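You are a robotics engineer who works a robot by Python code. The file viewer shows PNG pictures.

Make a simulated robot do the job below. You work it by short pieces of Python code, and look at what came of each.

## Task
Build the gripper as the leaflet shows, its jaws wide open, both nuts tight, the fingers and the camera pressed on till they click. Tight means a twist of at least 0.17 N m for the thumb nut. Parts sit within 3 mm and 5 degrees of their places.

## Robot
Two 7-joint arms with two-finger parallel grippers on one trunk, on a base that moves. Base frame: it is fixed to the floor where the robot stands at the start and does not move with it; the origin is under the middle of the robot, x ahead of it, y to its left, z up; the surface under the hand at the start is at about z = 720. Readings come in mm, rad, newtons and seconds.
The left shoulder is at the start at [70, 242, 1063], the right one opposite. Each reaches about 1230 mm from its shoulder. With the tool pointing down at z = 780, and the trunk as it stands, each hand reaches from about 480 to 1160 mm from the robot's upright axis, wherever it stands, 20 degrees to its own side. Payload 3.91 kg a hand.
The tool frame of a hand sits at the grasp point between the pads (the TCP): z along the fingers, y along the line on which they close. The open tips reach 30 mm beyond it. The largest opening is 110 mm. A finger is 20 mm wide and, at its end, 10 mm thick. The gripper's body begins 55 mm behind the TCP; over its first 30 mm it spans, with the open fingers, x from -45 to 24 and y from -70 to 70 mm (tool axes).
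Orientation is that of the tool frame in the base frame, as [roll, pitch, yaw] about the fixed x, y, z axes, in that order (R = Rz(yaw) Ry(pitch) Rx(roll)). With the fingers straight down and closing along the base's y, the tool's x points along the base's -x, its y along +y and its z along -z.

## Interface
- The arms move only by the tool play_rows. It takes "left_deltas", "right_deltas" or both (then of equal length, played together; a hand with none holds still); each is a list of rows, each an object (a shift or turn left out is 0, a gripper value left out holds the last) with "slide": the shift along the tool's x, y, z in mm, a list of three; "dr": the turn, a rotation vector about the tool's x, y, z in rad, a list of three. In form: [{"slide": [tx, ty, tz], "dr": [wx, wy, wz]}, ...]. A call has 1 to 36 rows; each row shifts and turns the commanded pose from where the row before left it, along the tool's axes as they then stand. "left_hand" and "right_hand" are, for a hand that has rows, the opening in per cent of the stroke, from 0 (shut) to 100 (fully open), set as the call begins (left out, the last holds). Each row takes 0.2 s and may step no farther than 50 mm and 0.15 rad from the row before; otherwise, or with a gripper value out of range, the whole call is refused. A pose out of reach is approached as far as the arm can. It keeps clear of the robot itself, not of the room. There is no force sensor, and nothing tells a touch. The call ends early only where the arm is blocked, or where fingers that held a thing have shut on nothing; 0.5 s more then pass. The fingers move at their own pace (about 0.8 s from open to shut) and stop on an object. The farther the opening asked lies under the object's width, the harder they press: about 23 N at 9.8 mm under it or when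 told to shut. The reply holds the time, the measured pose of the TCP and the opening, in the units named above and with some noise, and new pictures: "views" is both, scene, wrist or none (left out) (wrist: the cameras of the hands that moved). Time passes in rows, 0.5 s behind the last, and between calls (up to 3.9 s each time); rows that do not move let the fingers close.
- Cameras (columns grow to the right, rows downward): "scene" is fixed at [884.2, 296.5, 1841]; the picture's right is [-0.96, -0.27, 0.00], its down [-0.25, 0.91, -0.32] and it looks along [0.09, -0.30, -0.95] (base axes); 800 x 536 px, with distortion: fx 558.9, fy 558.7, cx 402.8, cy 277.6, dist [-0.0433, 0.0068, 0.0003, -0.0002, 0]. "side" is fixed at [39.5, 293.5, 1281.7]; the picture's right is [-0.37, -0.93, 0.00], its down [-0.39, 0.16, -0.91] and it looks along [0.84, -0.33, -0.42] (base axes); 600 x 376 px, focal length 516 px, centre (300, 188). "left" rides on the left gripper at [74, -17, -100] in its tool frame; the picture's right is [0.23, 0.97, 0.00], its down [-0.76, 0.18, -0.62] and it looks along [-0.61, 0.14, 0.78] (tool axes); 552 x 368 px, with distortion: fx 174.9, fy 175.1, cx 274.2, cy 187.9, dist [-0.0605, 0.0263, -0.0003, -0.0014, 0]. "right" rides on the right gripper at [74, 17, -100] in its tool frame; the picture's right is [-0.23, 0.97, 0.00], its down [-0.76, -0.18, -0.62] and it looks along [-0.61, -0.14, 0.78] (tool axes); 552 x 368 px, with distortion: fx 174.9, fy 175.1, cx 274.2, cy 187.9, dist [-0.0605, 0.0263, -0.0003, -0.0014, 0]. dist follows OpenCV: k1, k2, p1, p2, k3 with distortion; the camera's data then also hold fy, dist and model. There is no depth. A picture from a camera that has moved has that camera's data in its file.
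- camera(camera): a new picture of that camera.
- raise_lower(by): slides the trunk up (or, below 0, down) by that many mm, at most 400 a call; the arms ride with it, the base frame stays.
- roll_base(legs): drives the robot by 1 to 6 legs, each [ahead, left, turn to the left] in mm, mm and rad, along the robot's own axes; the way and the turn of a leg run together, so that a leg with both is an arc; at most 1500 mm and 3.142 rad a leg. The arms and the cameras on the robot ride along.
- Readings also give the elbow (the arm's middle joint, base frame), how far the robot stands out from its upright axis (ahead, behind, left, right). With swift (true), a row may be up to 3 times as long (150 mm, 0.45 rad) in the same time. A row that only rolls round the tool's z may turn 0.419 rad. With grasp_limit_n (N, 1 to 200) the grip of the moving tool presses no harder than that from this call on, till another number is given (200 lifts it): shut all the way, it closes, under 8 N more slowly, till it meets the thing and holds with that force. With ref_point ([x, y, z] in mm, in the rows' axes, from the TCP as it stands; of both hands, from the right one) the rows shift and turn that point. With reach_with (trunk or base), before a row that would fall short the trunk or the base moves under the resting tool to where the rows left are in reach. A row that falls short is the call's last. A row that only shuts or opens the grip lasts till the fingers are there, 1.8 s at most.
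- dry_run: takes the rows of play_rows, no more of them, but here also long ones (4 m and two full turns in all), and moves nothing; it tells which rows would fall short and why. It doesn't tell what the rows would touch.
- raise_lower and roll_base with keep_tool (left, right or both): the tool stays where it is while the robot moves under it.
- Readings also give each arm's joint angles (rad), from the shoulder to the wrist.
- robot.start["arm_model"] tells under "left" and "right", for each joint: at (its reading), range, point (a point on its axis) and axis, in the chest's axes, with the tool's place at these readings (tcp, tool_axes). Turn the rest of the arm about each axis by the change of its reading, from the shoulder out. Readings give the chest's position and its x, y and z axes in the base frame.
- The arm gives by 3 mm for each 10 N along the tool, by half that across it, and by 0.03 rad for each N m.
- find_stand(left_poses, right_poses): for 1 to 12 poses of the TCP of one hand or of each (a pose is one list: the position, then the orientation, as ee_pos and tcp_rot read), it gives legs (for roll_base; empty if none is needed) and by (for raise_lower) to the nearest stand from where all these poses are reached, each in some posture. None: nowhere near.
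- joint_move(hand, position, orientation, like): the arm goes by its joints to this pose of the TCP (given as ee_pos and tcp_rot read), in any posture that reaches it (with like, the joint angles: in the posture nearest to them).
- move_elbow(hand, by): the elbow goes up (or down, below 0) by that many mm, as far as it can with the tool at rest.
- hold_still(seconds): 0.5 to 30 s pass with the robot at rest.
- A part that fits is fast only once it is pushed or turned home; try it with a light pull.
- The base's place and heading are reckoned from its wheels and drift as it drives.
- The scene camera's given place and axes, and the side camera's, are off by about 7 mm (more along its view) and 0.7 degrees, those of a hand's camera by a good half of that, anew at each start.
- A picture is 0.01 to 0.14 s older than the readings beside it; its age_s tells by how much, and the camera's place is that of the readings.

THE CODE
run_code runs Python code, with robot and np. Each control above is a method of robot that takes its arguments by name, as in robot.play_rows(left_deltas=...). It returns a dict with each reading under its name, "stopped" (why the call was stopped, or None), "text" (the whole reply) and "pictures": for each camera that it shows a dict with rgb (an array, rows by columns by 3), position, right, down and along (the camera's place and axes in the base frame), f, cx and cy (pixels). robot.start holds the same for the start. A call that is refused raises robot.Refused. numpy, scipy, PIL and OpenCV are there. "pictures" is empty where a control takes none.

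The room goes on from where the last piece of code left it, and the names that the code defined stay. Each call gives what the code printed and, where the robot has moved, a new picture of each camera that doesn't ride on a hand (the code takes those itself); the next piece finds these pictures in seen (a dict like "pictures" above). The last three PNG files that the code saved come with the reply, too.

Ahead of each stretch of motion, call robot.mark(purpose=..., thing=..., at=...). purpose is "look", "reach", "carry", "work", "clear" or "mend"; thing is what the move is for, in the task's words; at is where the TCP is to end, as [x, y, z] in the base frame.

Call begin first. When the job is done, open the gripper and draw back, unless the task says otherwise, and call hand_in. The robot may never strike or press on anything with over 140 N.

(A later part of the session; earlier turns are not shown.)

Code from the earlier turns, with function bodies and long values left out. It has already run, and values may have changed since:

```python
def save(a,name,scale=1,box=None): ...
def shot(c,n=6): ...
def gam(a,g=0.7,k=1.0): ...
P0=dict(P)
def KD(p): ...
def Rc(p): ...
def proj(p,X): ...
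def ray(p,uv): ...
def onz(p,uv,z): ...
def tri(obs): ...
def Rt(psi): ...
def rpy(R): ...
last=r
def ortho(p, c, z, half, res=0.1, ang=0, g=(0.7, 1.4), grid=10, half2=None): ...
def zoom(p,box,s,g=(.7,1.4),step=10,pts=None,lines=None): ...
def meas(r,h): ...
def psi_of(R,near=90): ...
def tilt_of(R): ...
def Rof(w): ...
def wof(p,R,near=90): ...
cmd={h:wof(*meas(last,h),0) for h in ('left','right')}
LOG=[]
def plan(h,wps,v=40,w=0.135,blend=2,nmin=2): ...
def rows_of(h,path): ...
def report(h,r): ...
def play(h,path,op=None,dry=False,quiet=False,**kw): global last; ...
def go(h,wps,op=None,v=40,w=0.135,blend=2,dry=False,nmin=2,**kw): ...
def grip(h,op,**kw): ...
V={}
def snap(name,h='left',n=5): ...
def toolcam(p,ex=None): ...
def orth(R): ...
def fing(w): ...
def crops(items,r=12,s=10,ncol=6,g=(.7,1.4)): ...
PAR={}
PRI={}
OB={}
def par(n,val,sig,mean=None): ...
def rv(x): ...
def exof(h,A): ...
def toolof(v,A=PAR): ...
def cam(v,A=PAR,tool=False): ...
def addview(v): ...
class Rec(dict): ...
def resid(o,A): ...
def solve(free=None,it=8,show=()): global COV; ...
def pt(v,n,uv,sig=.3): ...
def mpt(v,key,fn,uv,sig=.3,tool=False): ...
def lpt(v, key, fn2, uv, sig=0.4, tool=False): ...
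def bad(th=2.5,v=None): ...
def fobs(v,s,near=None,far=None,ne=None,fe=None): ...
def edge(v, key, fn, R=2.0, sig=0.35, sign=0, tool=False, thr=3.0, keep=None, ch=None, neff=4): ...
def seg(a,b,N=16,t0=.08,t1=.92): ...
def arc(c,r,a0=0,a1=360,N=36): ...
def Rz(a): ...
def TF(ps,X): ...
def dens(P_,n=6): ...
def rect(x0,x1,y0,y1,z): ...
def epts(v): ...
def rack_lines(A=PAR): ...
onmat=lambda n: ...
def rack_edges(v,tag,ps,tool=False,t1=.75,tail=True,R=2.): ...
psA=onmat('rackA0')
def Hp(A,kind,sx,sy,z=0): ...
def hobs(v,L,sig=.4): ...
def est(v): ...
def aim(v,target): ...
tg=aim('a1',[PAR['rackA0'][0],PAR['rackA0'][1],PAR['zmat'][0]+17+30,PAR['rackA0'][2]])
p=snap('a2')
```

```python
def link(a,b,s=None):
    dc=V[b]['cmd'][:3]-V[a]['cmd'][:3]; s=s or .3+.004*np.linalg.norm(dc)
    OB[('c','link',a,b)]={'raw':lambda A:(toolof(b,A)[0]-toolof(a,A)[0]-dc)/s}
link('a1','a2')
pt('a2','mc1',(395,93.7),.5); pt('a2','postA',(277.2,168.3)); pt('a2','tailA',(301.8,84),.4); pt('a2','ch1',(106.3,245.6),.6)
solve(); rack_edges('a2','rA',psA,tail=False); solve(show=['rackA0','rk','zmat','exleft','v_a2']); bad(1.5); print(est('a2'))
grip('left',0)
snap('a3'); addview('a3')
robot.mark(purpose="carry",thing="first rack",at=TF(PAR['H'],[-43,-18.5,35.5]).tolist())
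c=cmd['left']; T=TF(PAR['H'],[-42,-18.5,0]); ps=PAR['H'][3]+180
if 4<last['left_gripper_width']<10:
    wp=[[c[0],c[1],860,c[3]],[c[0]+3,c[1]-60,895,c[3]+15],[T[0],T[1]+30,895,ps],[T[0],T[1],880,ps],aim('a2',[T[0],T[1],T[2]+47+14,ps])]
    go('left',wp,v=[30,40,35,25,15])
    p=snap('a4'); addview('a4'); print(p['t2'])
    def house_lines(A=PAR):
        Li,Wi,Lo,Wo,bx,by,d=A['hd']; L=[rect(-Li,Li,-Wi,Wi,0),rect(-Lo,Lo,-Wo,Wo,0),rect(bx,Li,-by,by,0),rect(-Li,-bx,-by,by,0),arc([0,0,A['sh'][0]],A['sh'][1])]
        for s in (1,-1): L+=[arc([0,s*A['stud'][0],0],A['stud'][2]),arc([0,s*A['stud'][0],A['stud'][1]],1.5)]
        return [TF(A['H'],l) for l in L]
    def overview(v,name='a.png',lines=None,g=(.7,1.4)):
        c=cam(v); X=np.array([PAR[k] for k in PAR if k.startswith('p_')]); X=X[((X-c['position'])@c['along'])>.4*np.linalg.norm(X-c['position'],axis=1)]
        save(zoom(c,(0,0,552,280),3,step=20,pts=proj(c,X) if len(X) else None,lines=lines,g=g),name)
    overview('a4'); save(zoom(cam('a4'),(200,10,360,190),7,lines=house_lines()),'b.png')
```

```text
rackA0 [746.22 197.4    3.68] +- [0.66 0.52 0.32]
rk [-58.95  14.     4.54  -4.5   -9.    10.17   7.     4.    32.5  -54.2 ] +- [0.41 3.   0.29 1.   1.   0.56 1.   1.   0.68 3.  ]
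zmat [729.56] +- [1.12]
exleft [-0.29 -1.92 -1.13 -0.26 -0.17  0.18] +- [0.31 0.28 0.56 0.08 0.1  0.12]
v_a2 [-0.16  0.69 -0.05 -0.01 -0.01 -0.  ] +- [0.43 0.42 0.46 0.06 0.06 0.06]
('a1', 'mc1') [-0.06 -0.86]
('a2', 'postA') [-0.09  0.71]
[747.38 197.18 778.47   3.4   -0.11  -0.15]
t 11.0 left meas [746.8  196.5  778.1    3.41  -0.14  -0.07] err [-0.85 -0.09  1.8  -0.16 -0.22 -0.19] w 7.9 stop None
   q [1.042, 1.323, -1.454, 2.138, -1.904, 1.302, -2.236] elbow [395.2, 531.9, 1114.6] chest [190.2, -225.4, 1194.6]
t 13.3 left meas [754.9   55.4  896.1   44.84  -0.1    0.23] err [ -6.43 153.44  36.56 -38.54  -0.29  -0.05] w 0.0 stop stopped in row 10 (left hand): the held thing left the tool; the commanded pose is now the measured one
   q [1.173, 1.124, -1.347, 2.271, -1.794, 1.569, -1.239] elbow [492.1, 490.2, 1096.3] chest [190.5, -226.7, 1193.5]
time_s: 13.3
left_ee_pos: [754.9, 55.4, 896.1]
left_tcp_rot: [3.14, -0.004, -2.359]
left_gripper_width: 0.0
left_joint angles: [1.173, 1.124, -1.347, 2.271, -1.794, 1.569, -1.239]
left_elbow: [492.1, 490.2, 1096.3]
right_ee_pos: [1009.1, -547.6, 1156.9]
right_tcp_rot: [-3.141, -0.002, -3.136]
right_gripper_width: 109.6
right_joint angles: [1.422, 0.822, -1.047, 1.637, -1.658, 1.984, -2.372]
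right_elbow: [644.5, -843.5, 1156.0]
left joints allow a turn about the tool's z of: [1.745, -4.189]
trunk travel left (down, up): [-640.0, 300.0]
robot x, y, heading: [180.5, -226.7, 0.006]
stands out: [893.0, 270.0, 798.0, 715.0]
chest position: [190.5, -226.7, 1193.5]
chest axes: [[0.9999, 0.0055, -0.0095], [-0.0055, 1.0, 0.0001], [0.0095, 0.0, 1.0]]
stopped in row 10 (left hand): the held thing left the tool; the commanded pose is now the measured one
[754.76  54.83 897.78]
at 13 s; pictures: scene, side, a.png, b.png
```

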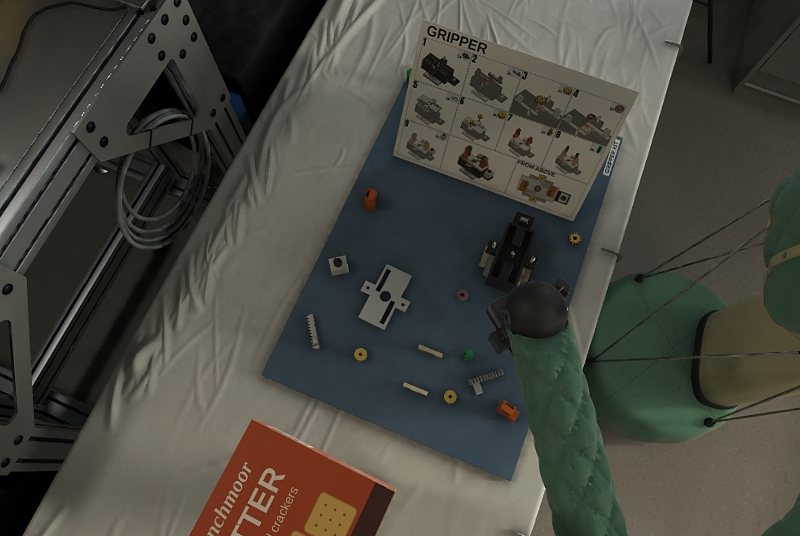

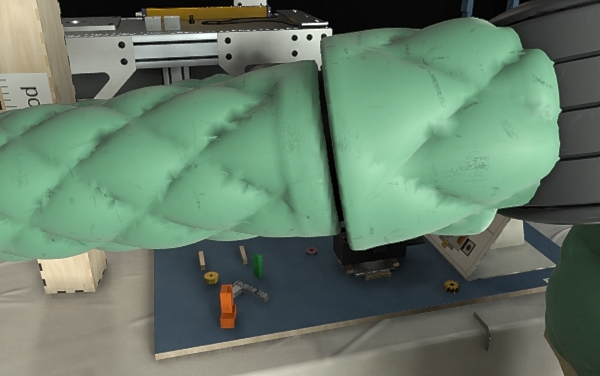

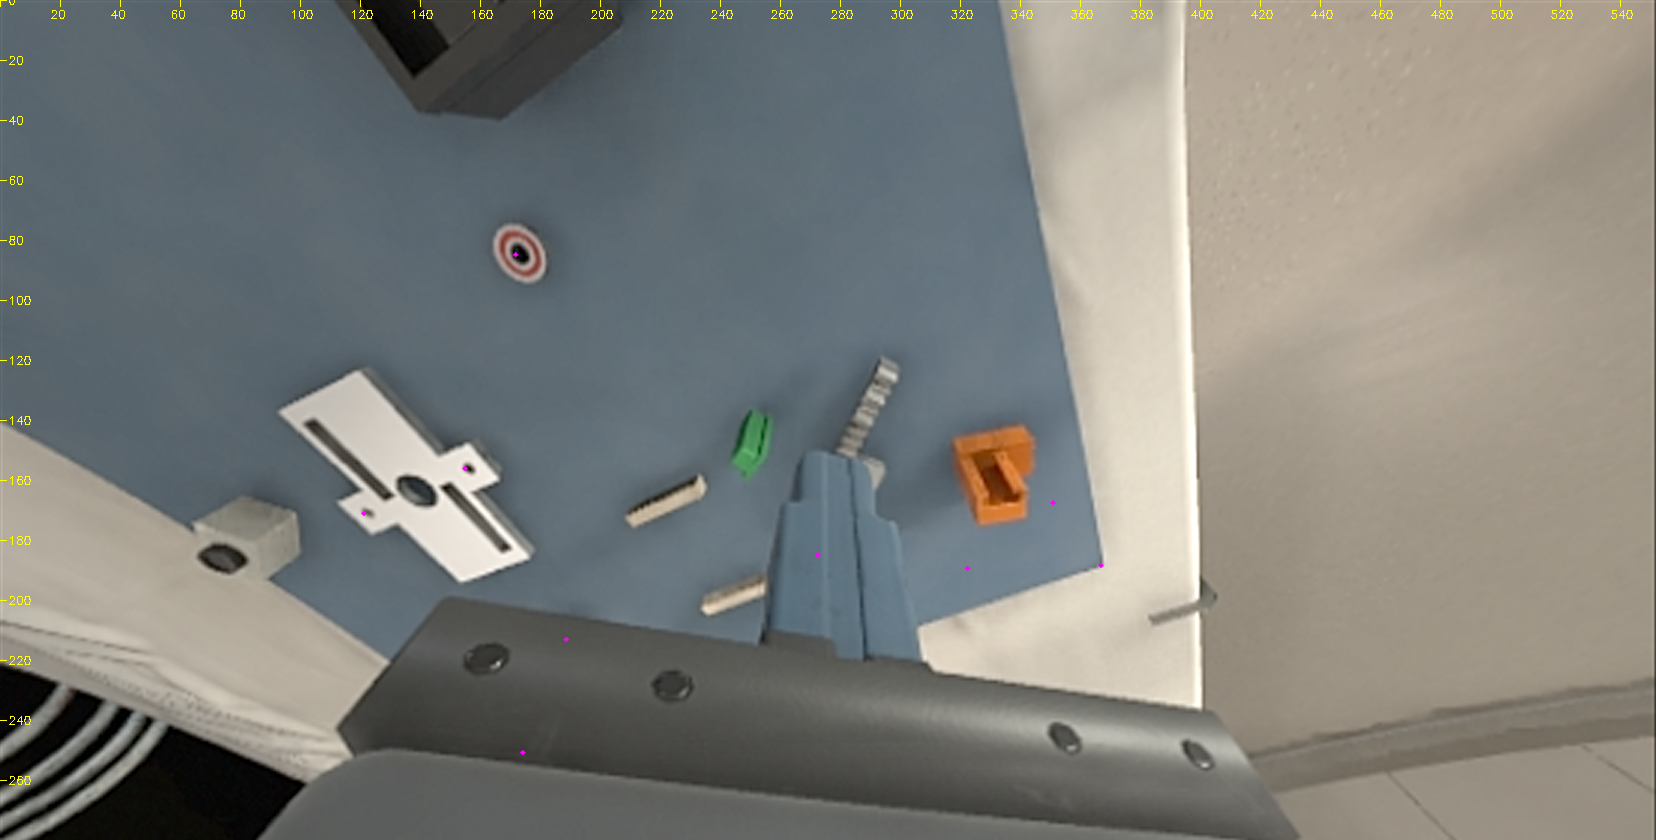

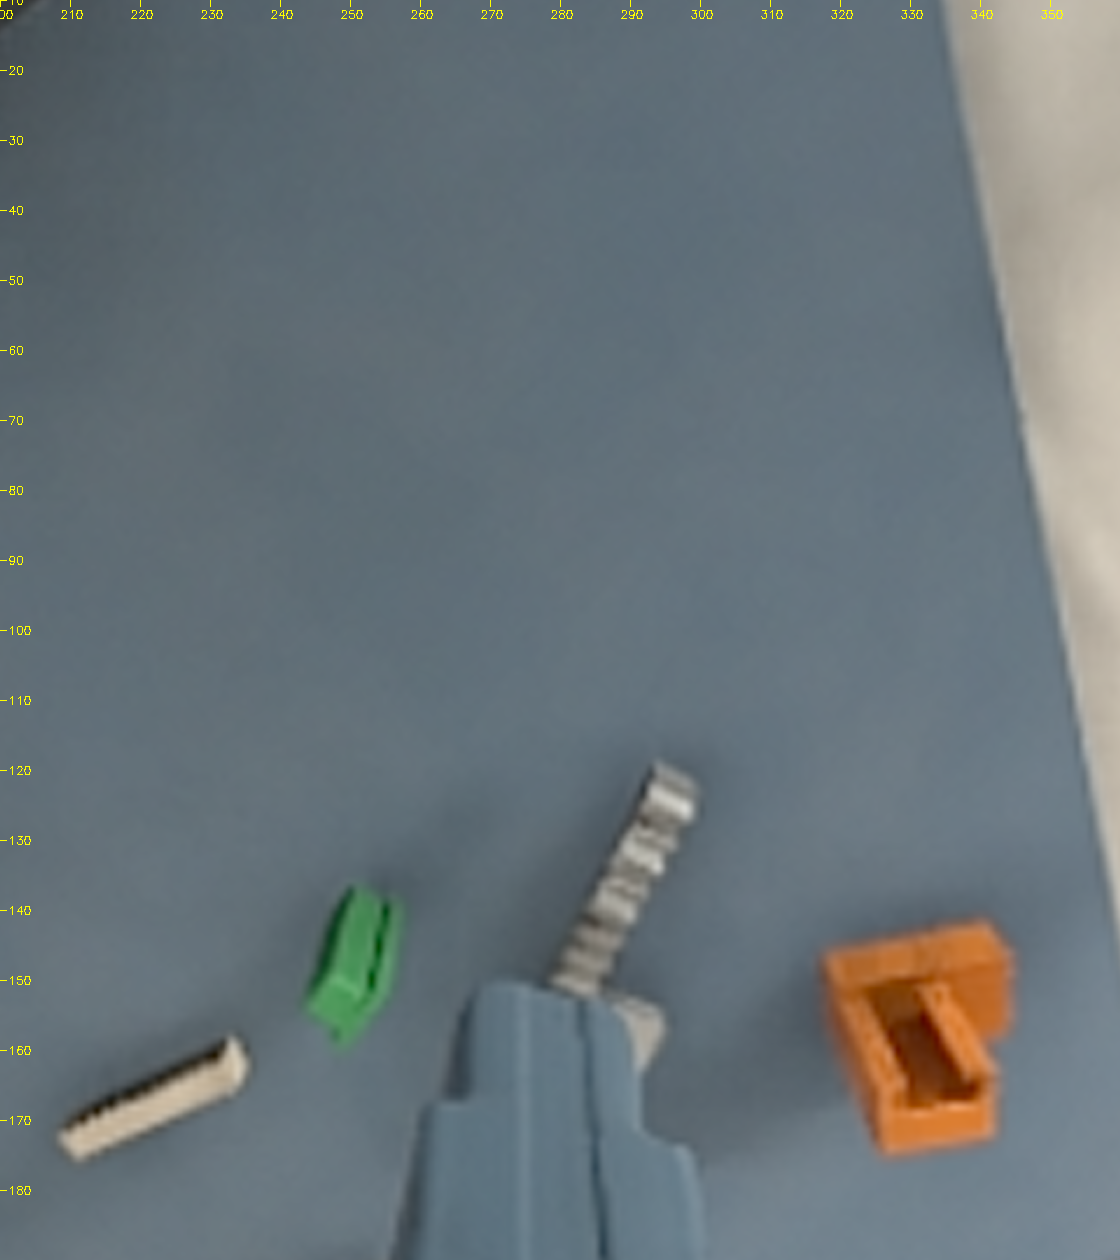

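```python
cmd['left']=wof(V['a4']['t0'],V['a4']['R0'],45); V['a4']['cmd']=cmd['left'].copy()
def fsnap(name,c='scene',n=6):
    p=shot(c,n); p['same']={'scene':'S','side':'D'}[c]; V[name]=p; return p
fsnap('S2'); fsnap('D2','side')
save(np.hstack([zoom(cam('a2'),(235,70,325,230),7),zoom(cam('a3'),(235,70,325,230),7)]),'a.png')
save(np.hstack([zoom(cam('S'),(435,340,525,445),8),zoom(cam('S2'),(435,340,525,445),8)]),'b.png')
save(np.hstack([zoom(cam('D'),(190,245,280,340),8),zoom(cam('D2'),(190,245,280,340),8)]),'c.png')
print(LOG[-2][3]['text'])
```

```text
time_s: 11.0
left_ee_pos: [746.8, 196.5, 778.1]
left_tcp_rot: [-3.139, 0.001, -3.082]
left_gripper_width: 7.9
left_joint angles: [1.042, 1.323, -1.454, 2.138, -1.904, 1.302, -2.236]
left_elbow: [395.2, 531.9, 1114.6]
right_ee_pos: [1008.5, -546.7, 1158.2]
right_tcp_rot: [-3.139, -0.002, -3.136]
right_gripper_width: 109.6
right_joint angles: [1.422, 0.82, -1.049, 1.635, -1.658, 1.984, -2.374]
right_elbow: [644.5, -843.5, 1156.0]
left joints allow a turn about the tool's z of: [0.698, -5.236]
trunk travel left (down, up): [-639.0, 301.0]
robot x, y, heading: [180.6, -226.8, 0.006]
stands out: [893.0, 270.0, 845.0, 713.0]
chest position: [190.2, -225.4, 1194.6]
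chest axes: [[1.0, 0.005, -0.0084], [-0.005, 1.0, -0.0011], [0.0084, 0.0011, 1.0]]
at 13 s; pictures: a.png, b.png, c.png
```

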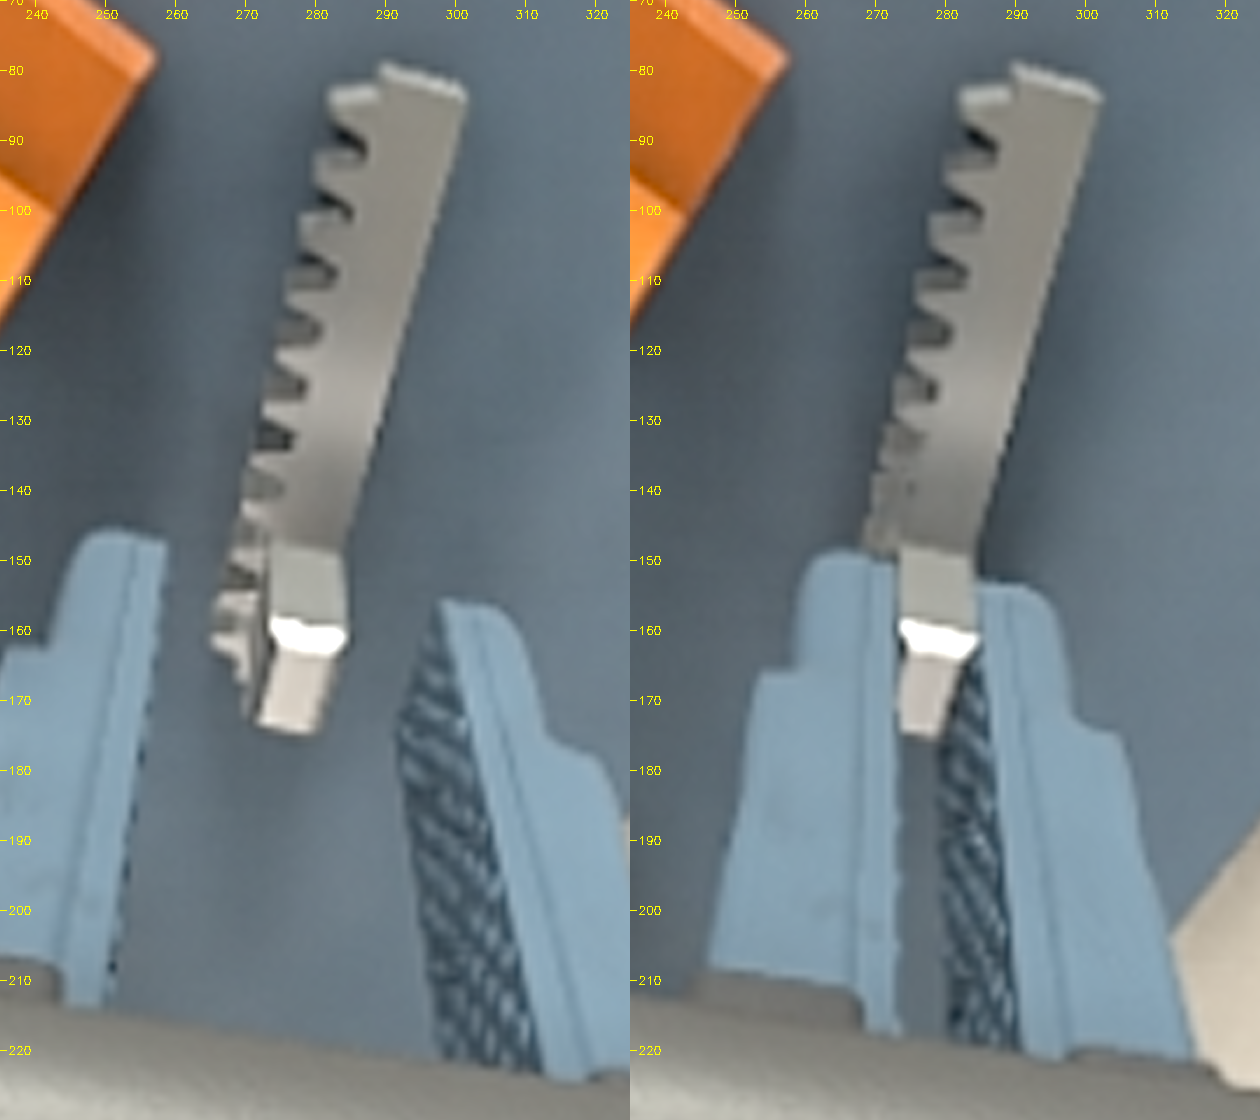

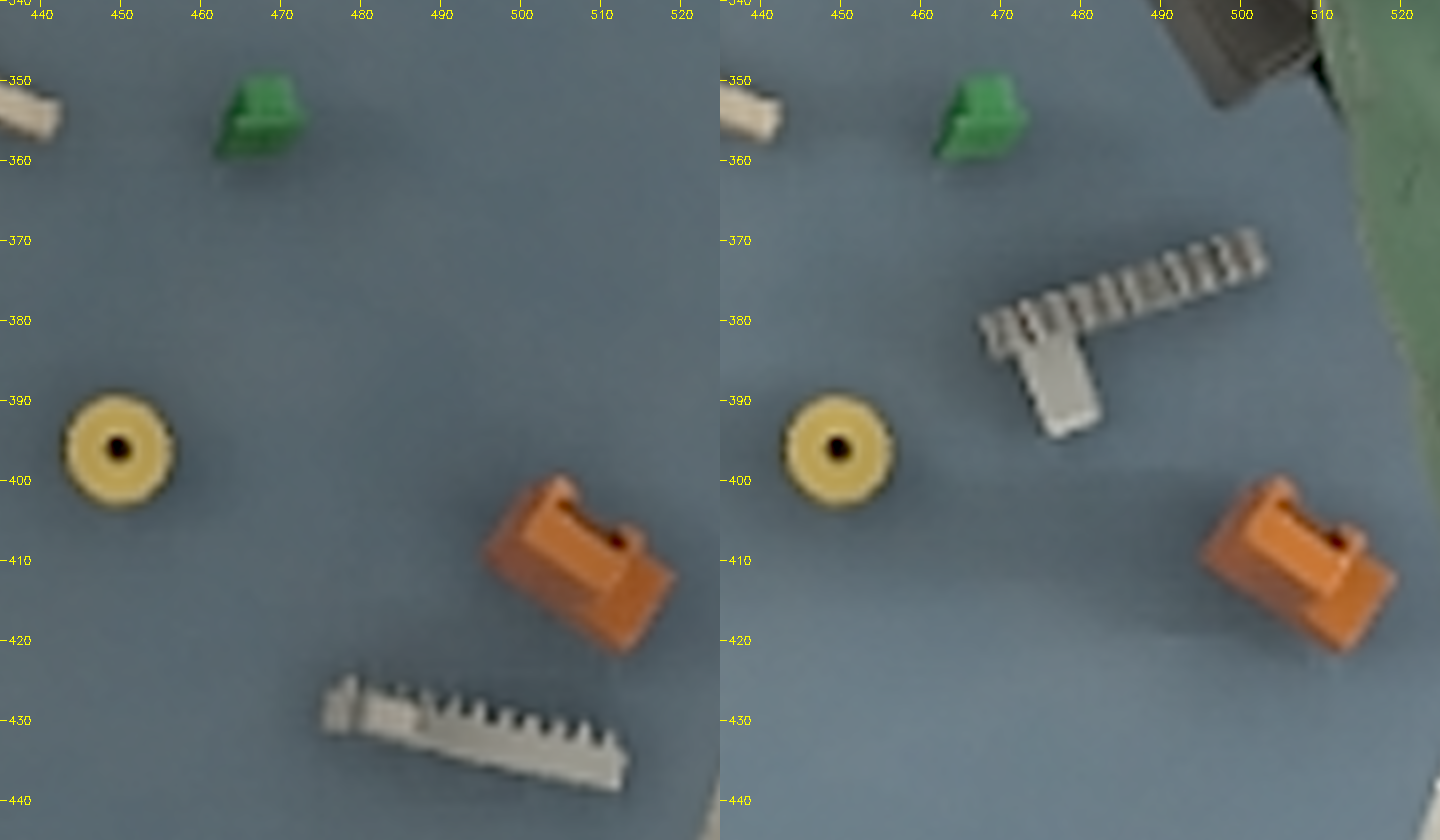

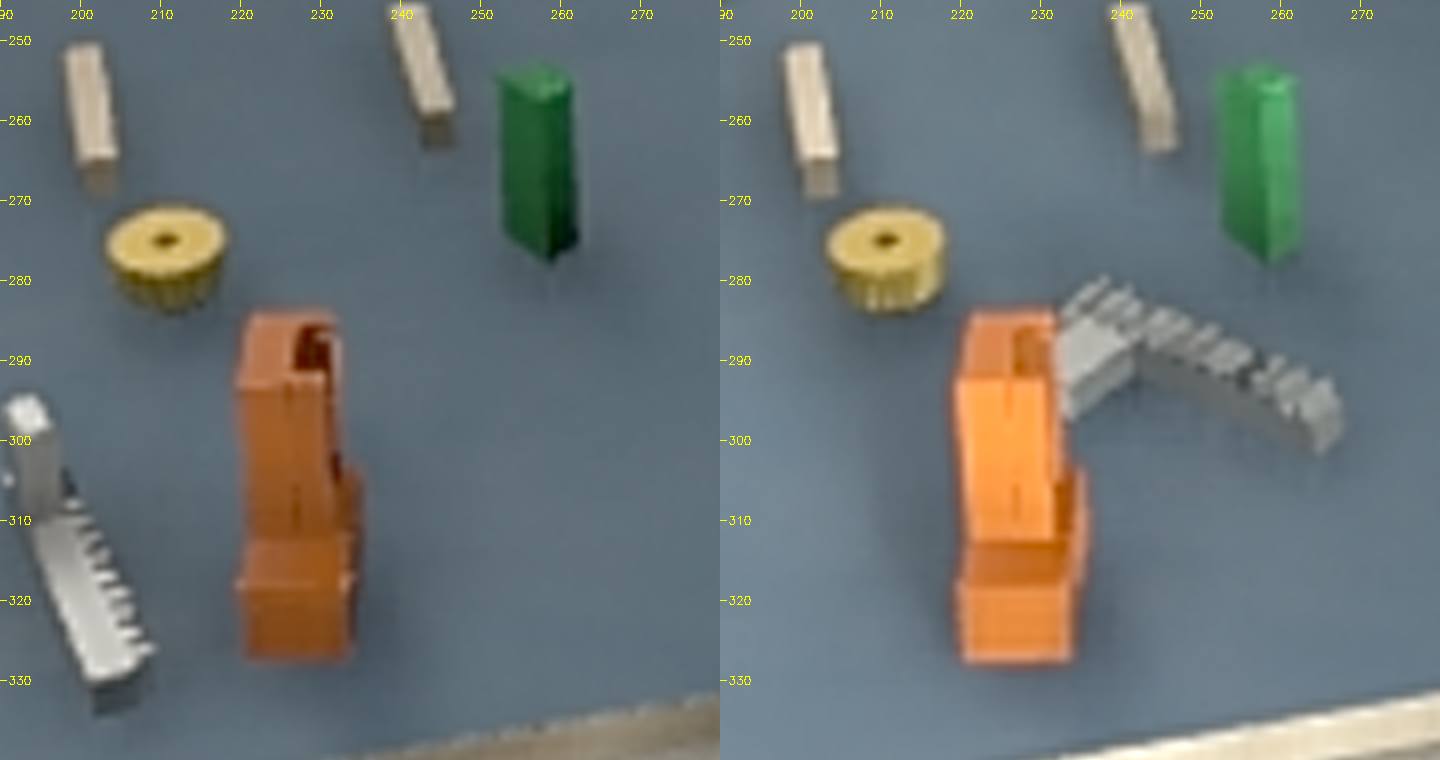

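```python
par('fd',[11,26,22,-6,12,52],5) # bx y1 hb cx0 cy Ht
par('finA0',[718,150,70],10); psF=onmat('finA0')
def Fp(A,code):
    bx,y1,hb,cx0,cy,Ht=A['fd']; return np.array([{'+':bx,'-':-bx,'c':cx0}[code[0]],{'f':y1,'+':cy,'-':-cy}[code[1]],{'0':0,'b':hb,'t':Ht}[code[2]]])
def fiobs(v,tag,ps,L,sig=.4,tool=False):
    for code,uv in L.items(): mpt(v,(tag,code),lambda A,code=code:TF(ps(A),Fp(A,code)),uv,sig,tool)
def fin_lines(A=PAR):
    bx,y1,hb,cx0,cy,Ht=A['fd']; return [rect(-bx,bx,-cy,y1,0),rect(-bx,bx,-cy,y1,hb),rect(cx0,bx,-cy,cy,hb),rect(cx0,bx,-cy,cy,Ht)]
fiobs('a1','fA',psF,{'-fb':(242.2,61.9),'+fb':(259.6,76.3),'-f0':(243.6,59),'+f0':(261.4,73.4),'++t':(246.4,97.2),'+-t':(233.7,119.7),'c-t':(216.7,108.1),'c+t':(229.8,84.2),'++b':(251.1,88.8),'c+b':(237.1,78.2)})
fiobs('a2','fA',psF,{'+fb':(254.7,81.8),'+f0':(257.8,77.6),'++b':(242.8,100.3),'++t':(232,118.3),'+-t':(214,150.7),'c-t':(185.7,134.3)})
fiobs('a4','fA',psF,{'+-t':(326,175.3),'++t':(342.4,172.4),'--0':(317.1,146.4),'-f0':(341.4,141.1)})
fiobs('D','fA',psF,{'++t':(219.4,293.1),'+-t':(221.3,284),'+f0':(220.5,327.6),'-f0':(234,327.4)},.5)
pt('a4','bearing',(173.3,84.3)); pt('a4','ch1',(156.1,156.2)); pt('a4','ch2',(122.6,171.2)); pt('a4','mc1',(367.7,188.4))
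fobs('a3',-1,None,None,(273.8,218)); fobs('a3',1,None,None,(290.2,220.8),(280,218.8))
par('rackA1',[775,110,35],20)
def lying(A,X): r=A['rackA1']; return np.asarray(X,float)@(Rz(r[2])@rv([-90,0,0])).T+[r[0],r[1],A['zmat'][0]+A['rk'][2]]
mpt('S2','r1',lambda A:lying(A,[0,-4,A['rk'][8]]),(480,393.5),.5)
mpt('S2','r2',lambda A:lying(A,[A['rk'][0],-4.5,5]),(502.4,371),.5)
mpt('S2','r3',lambda A:lying(A,[A['rk'][1],-4.5,5]),(468.1,382.3),.5)
mpt('a4','r2',lambda A:lying(A,[A['rk'][9],-9,5]),(295.3,125.3),.5)
solve(it=15)
lpt('a4','r4',lambda A:lying(A,[[-54,-9,5],[0,-9,5]]),(282.5,150.5),.5)
solve(it=15,show=['finA0','fd','rackA1','rk','zmat','exleft','fw']); bad(1.5)
L=[lying(PAR,l) for l in rack_lines()]+[TF(psF(PAR),l) for l in fin_lines()]
save(np.hstack([zoom(cam('a4'),(265,105,355,185),9,lines=L),zoom(cam('S2'),(450,355,530,435),9,lines=L)]),'a.png')
save(np.hstack([zoom(cam('S'),(490,0,620,155),5),zoom(cam('S2'),(470,240,600,395),5)]),'b.png')
ctr=lying(PAR,[(PAR['rk'][0]+PAR['rk'][1])/2,0,5]); hd=PAR['rackA1'][2]
print(ctr); print((np.array([TF(psF(PAR),Fp(PAR,c)) for c in ['++t','+-t','c-t','c+t','-fb','--b']])-ctr)@Rz(hd))
```

```text
finA0 [715.1  147.41  69.51] +- [0.46 0.44 0.32]
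fd [10.46 27.05 18.18 -6.42 11.66 56.4 ] +- [0.16 0.26 1.18 0.25 0.13 0.6 ]
rackA1 [783.87 105.46  33.93] +- [0.81 0.82 0.8 ]
rk [-58.86  13.59   4.53  -4.49  -9.    10.18   7.     4.    32.53 -54.21] +- [0.37 1.15 0.29 1.   1.   0.52 1.   1.   0.55 1.05]
zmat [730.13] +- [0.87]
exleft [-0.24 -1.63 -1.46 -0.2  -0.11  0.31] +- [0.27 0.22 0.47 0.07 0.09 0.11]
fw [9.59 0.29] +- [0.12 0.1 ]
('a1', 'tailA') [0.04 0.64]
('c', 'link', 'a1', 'a2') [ 2.56 -0.38  2.29]
('a1', ('fA', '-fb')) [-0.73 -1.39]
('a1', ('fA', '-f0')) [0.45 0.74]
('a2', ('fA', '++b')) [0.07 1.01]
[762.3   96.97 734.66]
[[ -9.29  83.77  51.87]
 [  4.28  64.79  51.87]
 [ -9.44  54.97  51.87]
 [-23.02  73.95  51.87]
 [-35.25  84.11  13.65]
 [-12.73  52.63  13.65]]
at 13 s; pictures: a.png, b.png
```

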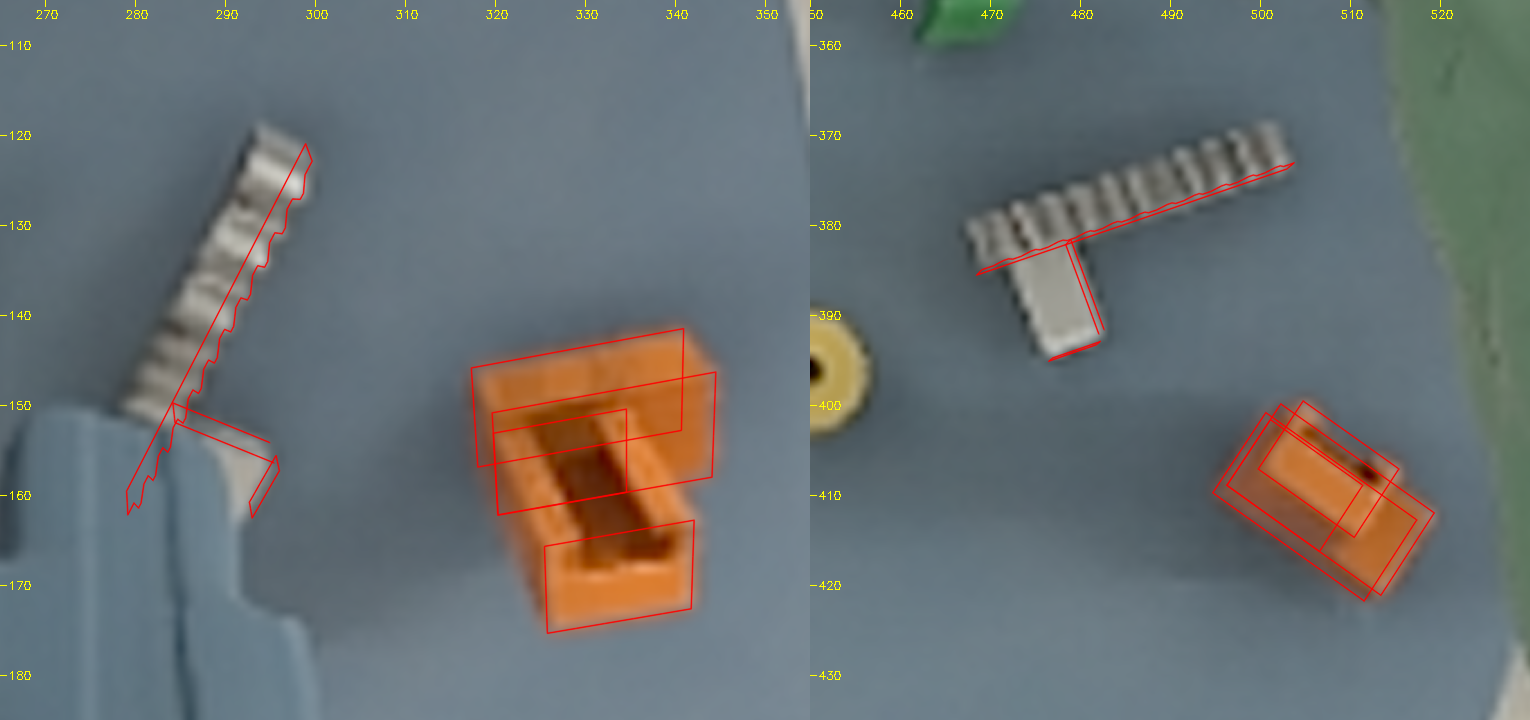

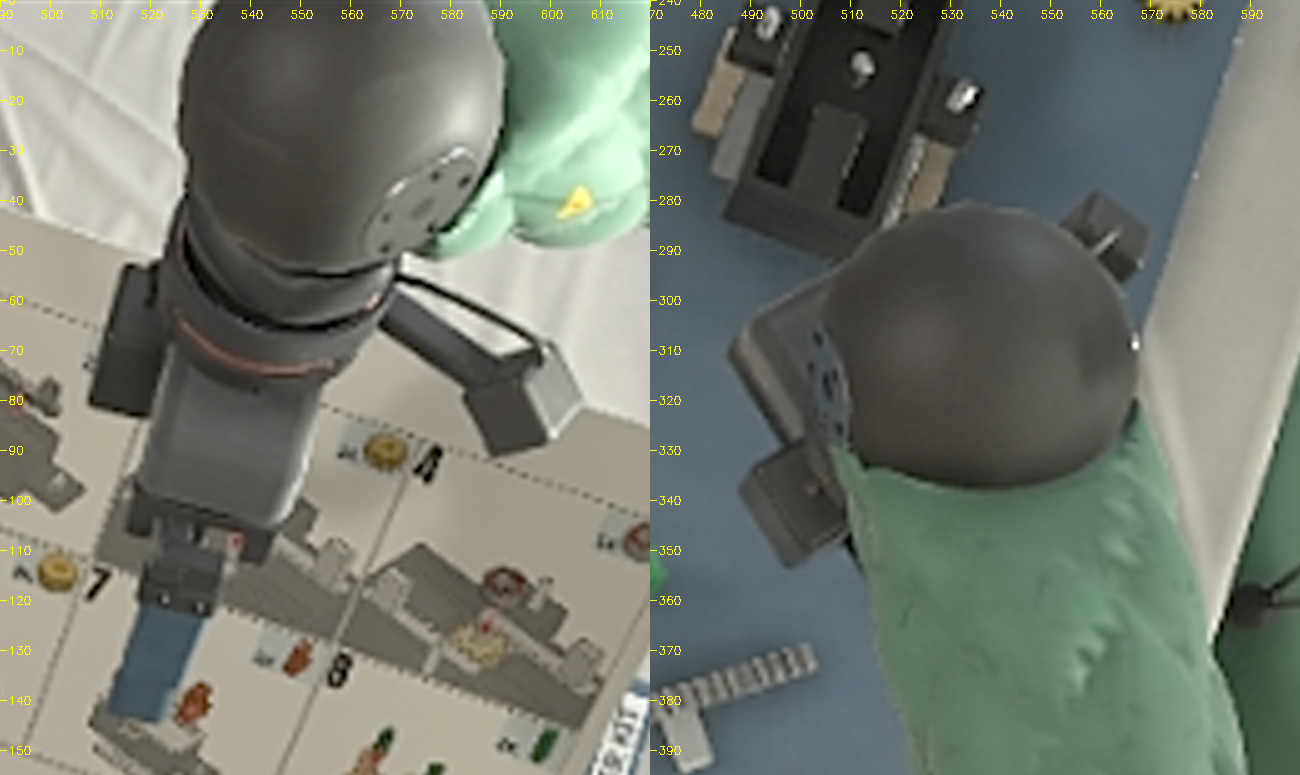

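```python
for k in [('a1',('fA','-fb')),('a2',('fA','++b'))]: OB.pop(k)
def leanpose(tip,psi,al):
    a=np.radians(psi+90); w=np.array([0,0,0,psi,al*np.cos(a),al*np.sin(a)]); w[:3]=np.array(tip)-Rof(w)[:,2]*30; return w
tip=lying(PAR,[0,0,15.5]); tip[2]=PAR['zmat'][0]+6
G=leanpose(tip,hd+90,28); pre=G.copy(); pre[:3]-=Rof(G)[:,2]*22; pre2=G.copy(); pre2[:3]-=Rof(G)[:,2]*85
print(G,pre,Rof(G)[:,2])
if 'every' in go('left',[pre2,pre],v=[40,22],dry=True):
    robot.mark(purpose="mend",thing="first rack (fallen on its back)",at=G[:3].tolist())
    go('left',[pre2,pre],op=24,v=[40,22])
    p=snap('a5'); addview('a5'); print(p['t2'])
    overview('a5'); save(zoom(cam('a5'),(170,80,340,240),7,lines=L),'b.png')
```

```text
[767.35 130.   762.61 123.93 -23.23 -15.63] [761.59 138.57 782.04 123.93 -23.23 -15.63] [ 0.26 -0.39 -0.88]
16 every row is in reach
t 16.9 left meas [761.3  138.4  780.7  123.66 -23.36 -15.77] err [-0.29 -0.17 -1.34 -0.27 -0.13 -0.14] w 24.1 stop None
   q [0.871, 1.375, -1.335, 2.173, -1.857, 0.787, -0.199] elbow [357.6, 542.8, 1111.2] chest [190.2, -225.5, 1193.5]
[761.3  138.97 781.72]
at 17 s; pictures: scene, side, a.png, b.png
```

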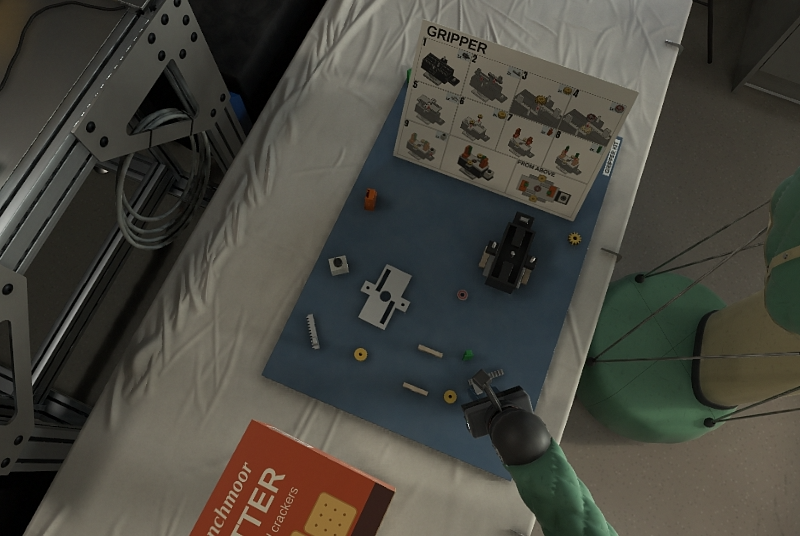

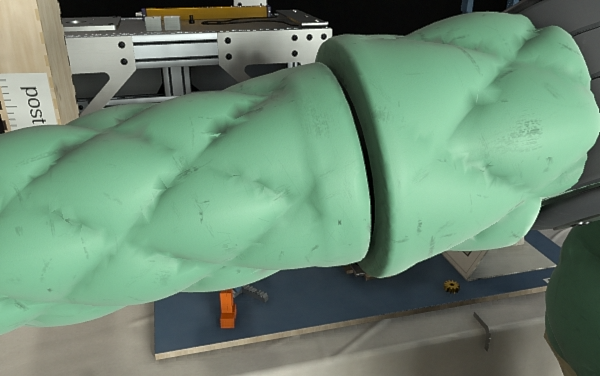

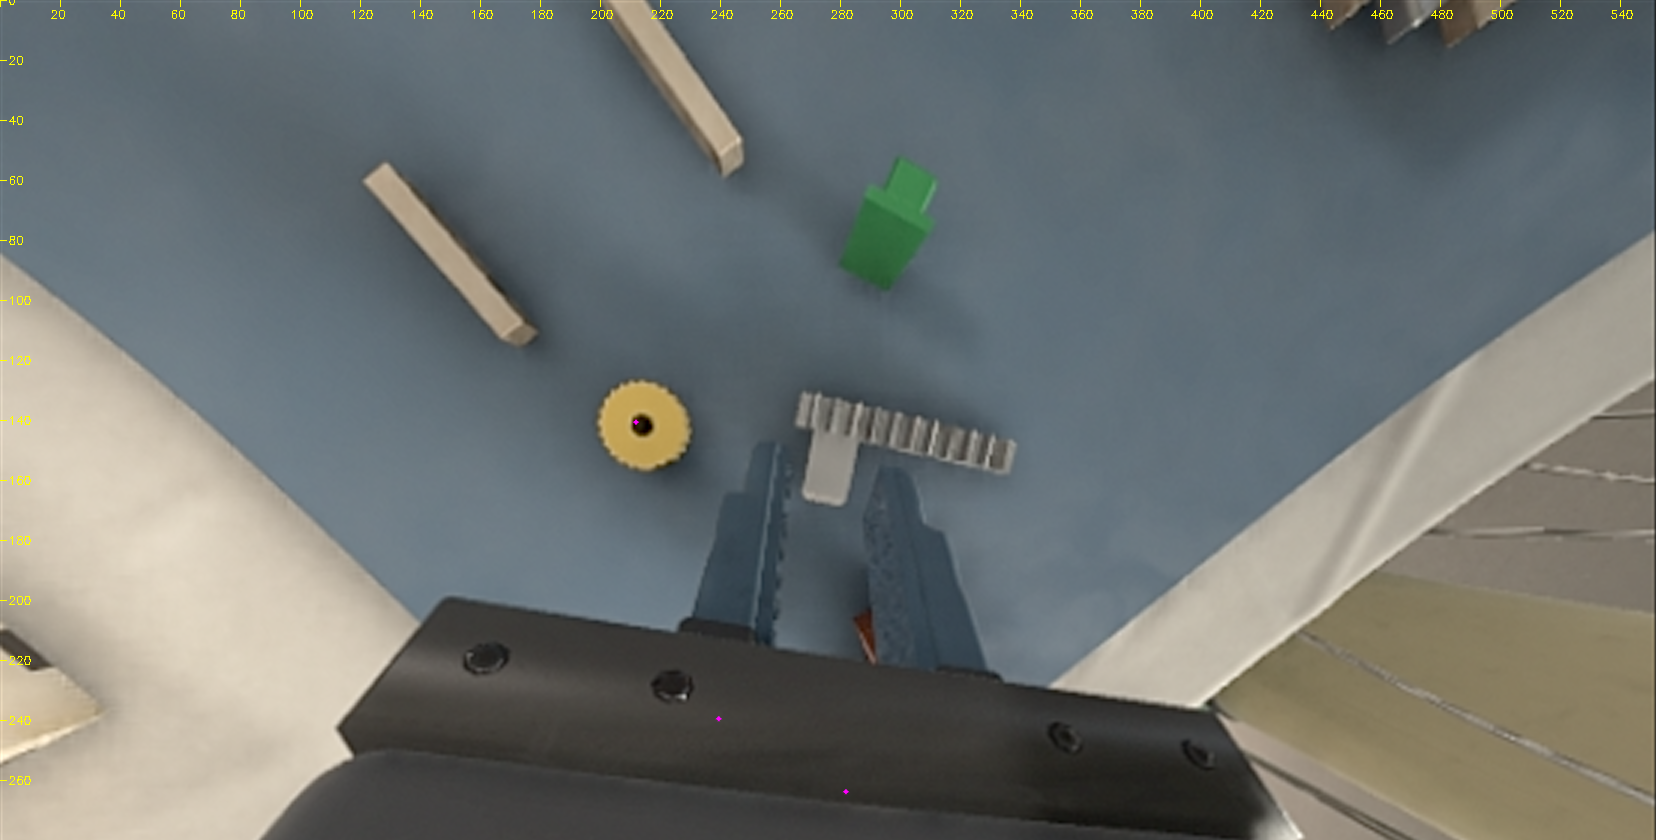

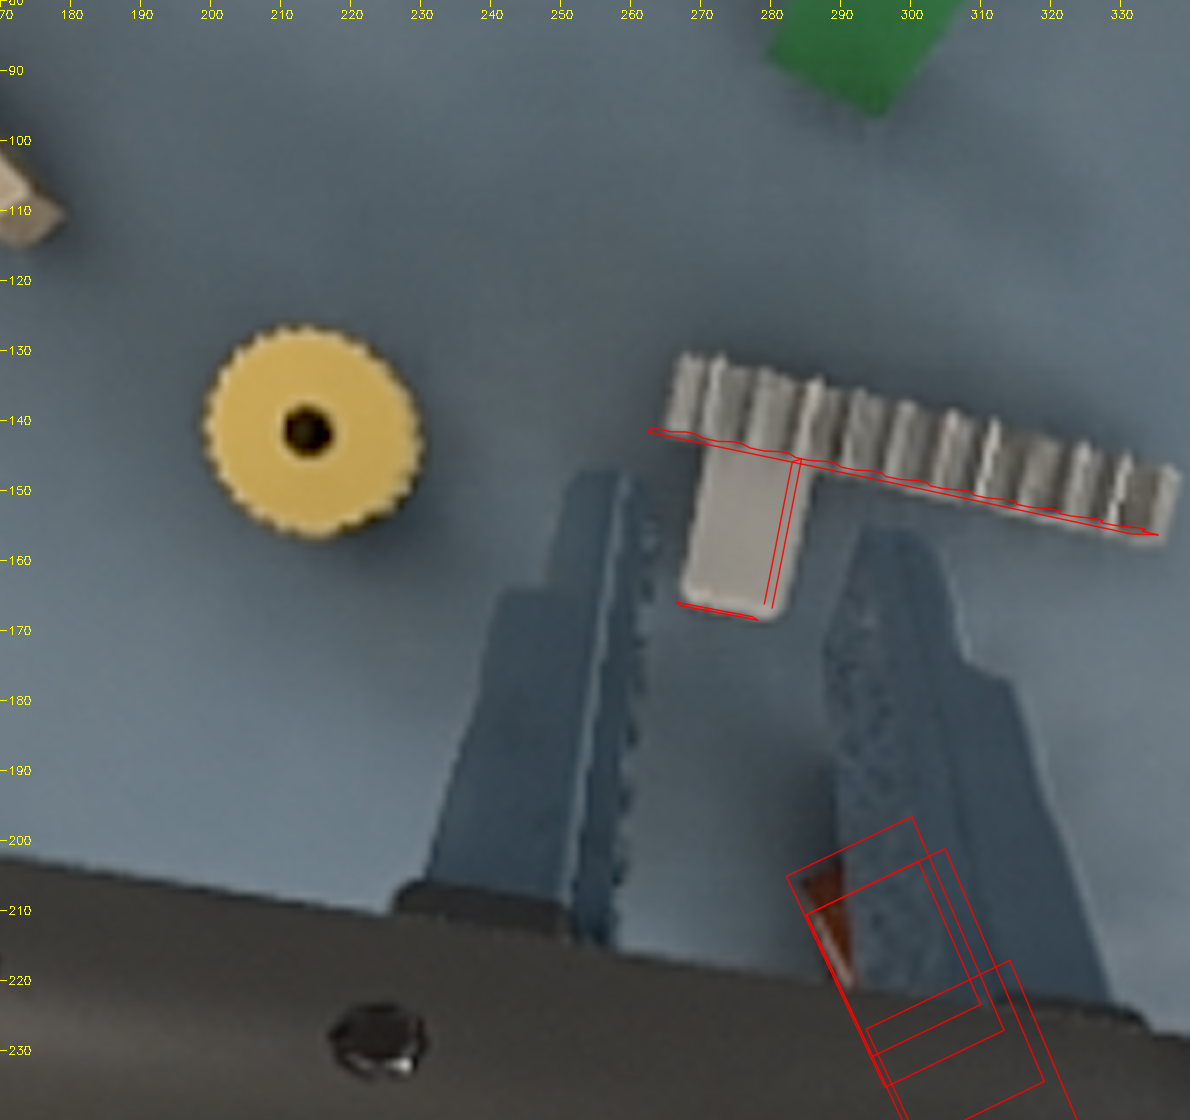

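```python
pt('a5','nutB',(214.2,141.6),.25)
mpt('a5','r1',lambda A:lying(A,[0,-3,A['rk'][8]]),(274.3,167.8),.4)
mpt('a5','r2',lambda A:lying(A,[[A['rk'][0],-4.5,0],[A['rk'][0],-4.5,A['rk'][5]],[A['rk'][1],-4.5,0],[A['rk'][1],-4.5,A['rk'][5]],[A['rk'][6],-4,A['rk'][5]],[-A['rk'][6],-4,A['rk'][5]]]),[(338.8,146.9),(336.2,158),(267.2,130),(264.8,141.2),(270.9,142.5),(286.1,146)],.4)
fiobs('a5','fA',psF,{'--0':(284.3,205.8)})
solve(it=12,show=['rackA1','rk','zmat','exleft','finA0','v_a5']); bad(1.8); print(est('a5'))
hd=PAR['rackA1'][2]; tip=lying(PAR,[0,0,PAR['rk'][5]+10.2]); tip[2]=PAR['zmat'][0]+5.0
G=leanpose(tip,hd+90,24)
go('left',[aim('a5',G)],v=9)
snap('a6'); addview('a6')
grip('left',0)
snap('a7'); addview('a7')
L=[lying(PAR,l) for l in rack_lines()]
save(np.hstack([zoom(cam('a6'),(235,120,355,230),7,lines=L,g=(.7,2)),zoom(cam('a7'),(235,120,355,230),7,g=(.7,2))]),'a.png')
```

```text
rackA1 [783.48 104.72  33.11] +- [0.46 0.46 0.29]
rk [-58.67  13.23   4.5   -4.5   -9.    10.35   7.34   4.    32.68 -54.17] +- [0.3  0.34 0.28 1.   1.   0.27 0.26 1.   0.37 0.84]
zmat [730.53] +- [0.82]
exleft [-0.19 -1.59 -1.81 -0.16 -0.04  0.33] +- [0.27 0.22 0.45 0.07 0.08 0.11]
finA0 [714.49 146.89  69.38] +- [0.41 0.39 0.32]
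v_a5 [ 0.78  0.28  0.28  0.   -0.01  0.01] +- [0.43 0.4  0.52 0.06 0.06 0.06]
('c', 'link', 'a1', 'a2') [ 2.31 -0.47  2.33]
('a5', ('fA', '--0')) [17.63 -8.88]
[762.08 138.97 781.5  123.72 -23.39 -15.78]
t 18.1 left meas [765.   131.9  764.2  123.25 -20.07 -13.38] err [-0.09  0.14  0.72 -0.08 -0.12 -0.41] w 23.8 stop None
   q [0.873, 1.33, -1.342, 2.152, -1.901, 0.867, -0.169] elbow [378.2, 536.4, 1096.0] chest [190.2, -225.6, 1193.6]
t 18.9 left meas [765.1  131.4  764.2  123.09 -19.84 -12.89] err [ 0.01 -0.36  0.72 -0.24  0.11  0.07] w 13.2 stop None
   q [0.874, 1.326, -1.342, 2.152, -1.901, 0.876, -0.168] elbow [380.6, 532.0, 1093.8] chest [190.2, -225.6, 1193.5]
at 19 s; pictures: scene, side, a.png
```

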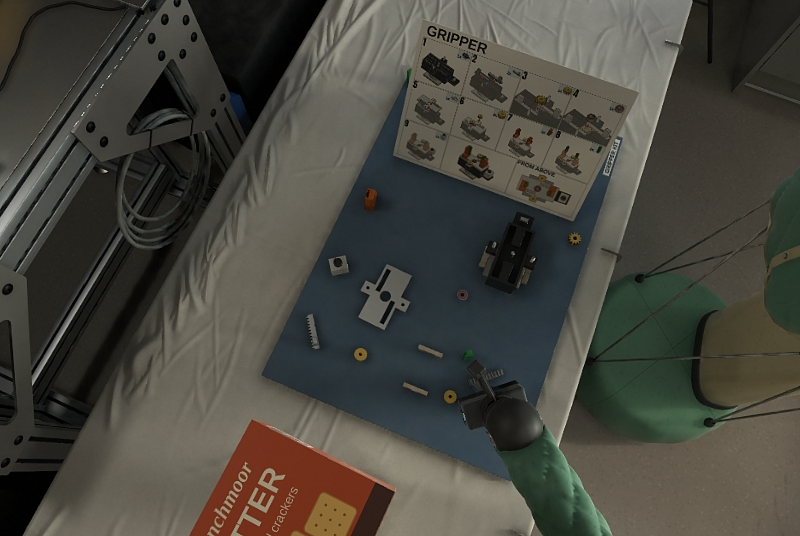

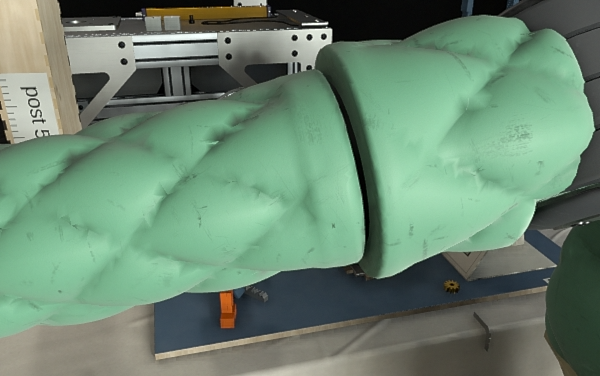

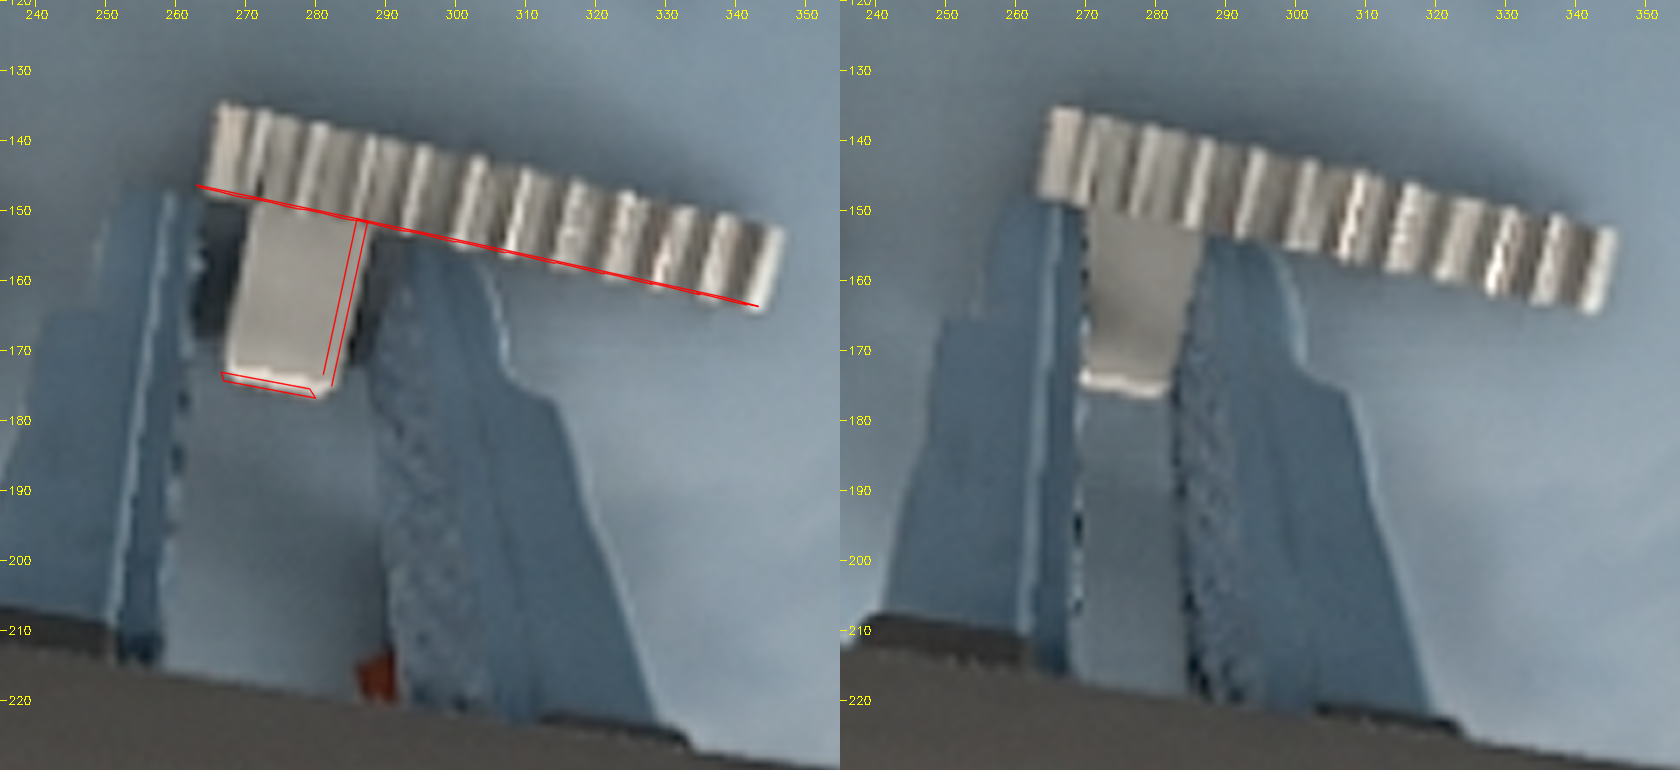

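```python
OB.pop(('a5',('fA','--0')))
pdir=np.array([np.cos(np.radians(hd+90)),np.sin(np.radians(hd+90)),0]); zm=PAR['zmat'][0]
w1=leanpose(tip-6*pdir+[-8,-5,14],118,12); w2=leanpose([732,82,zm+26],92,-20); w3=leanpose([722,52,zm+26],65,-55)
wp=[aim('a6',w) for w in (w1,w2,w3)]
if 'every' in go('left',wp,v=15,w=.11,dry=True):
    robot.mark(purpose="mend",thing="first rack (stand it upright)",at=(w3[:3]-[0,0,5]).tolist())
    go('left',wp,v=15,w=.11)
    snap('a8'); addview('a8')
    save(np.hstack([zoom(cam('a7'),(235,120,355,230),7,g=(.7,2)),zoom(cam('a8'),(235,120,355,230),7,g=(.7,1.4))]),'a.png'); overview('a8','b.png')
```

```text
18 every row is in reach
t 23.7 left meas [711.1   30.3  772.4   64.99  49.88 -22.92] err [-0.08  0.98 -0.81 -0.15 -0.15 -0.01] w 13.2 stop None
   q [1.499, 0.639, -2.25, 2.264, -2.334, 2.019, -0.22] elbow [696.3, 317.2, 1140.4] chest [191.4, -228.2, 1194.6]
at 24 s; pictures: scene, side, a.png, b.png
```

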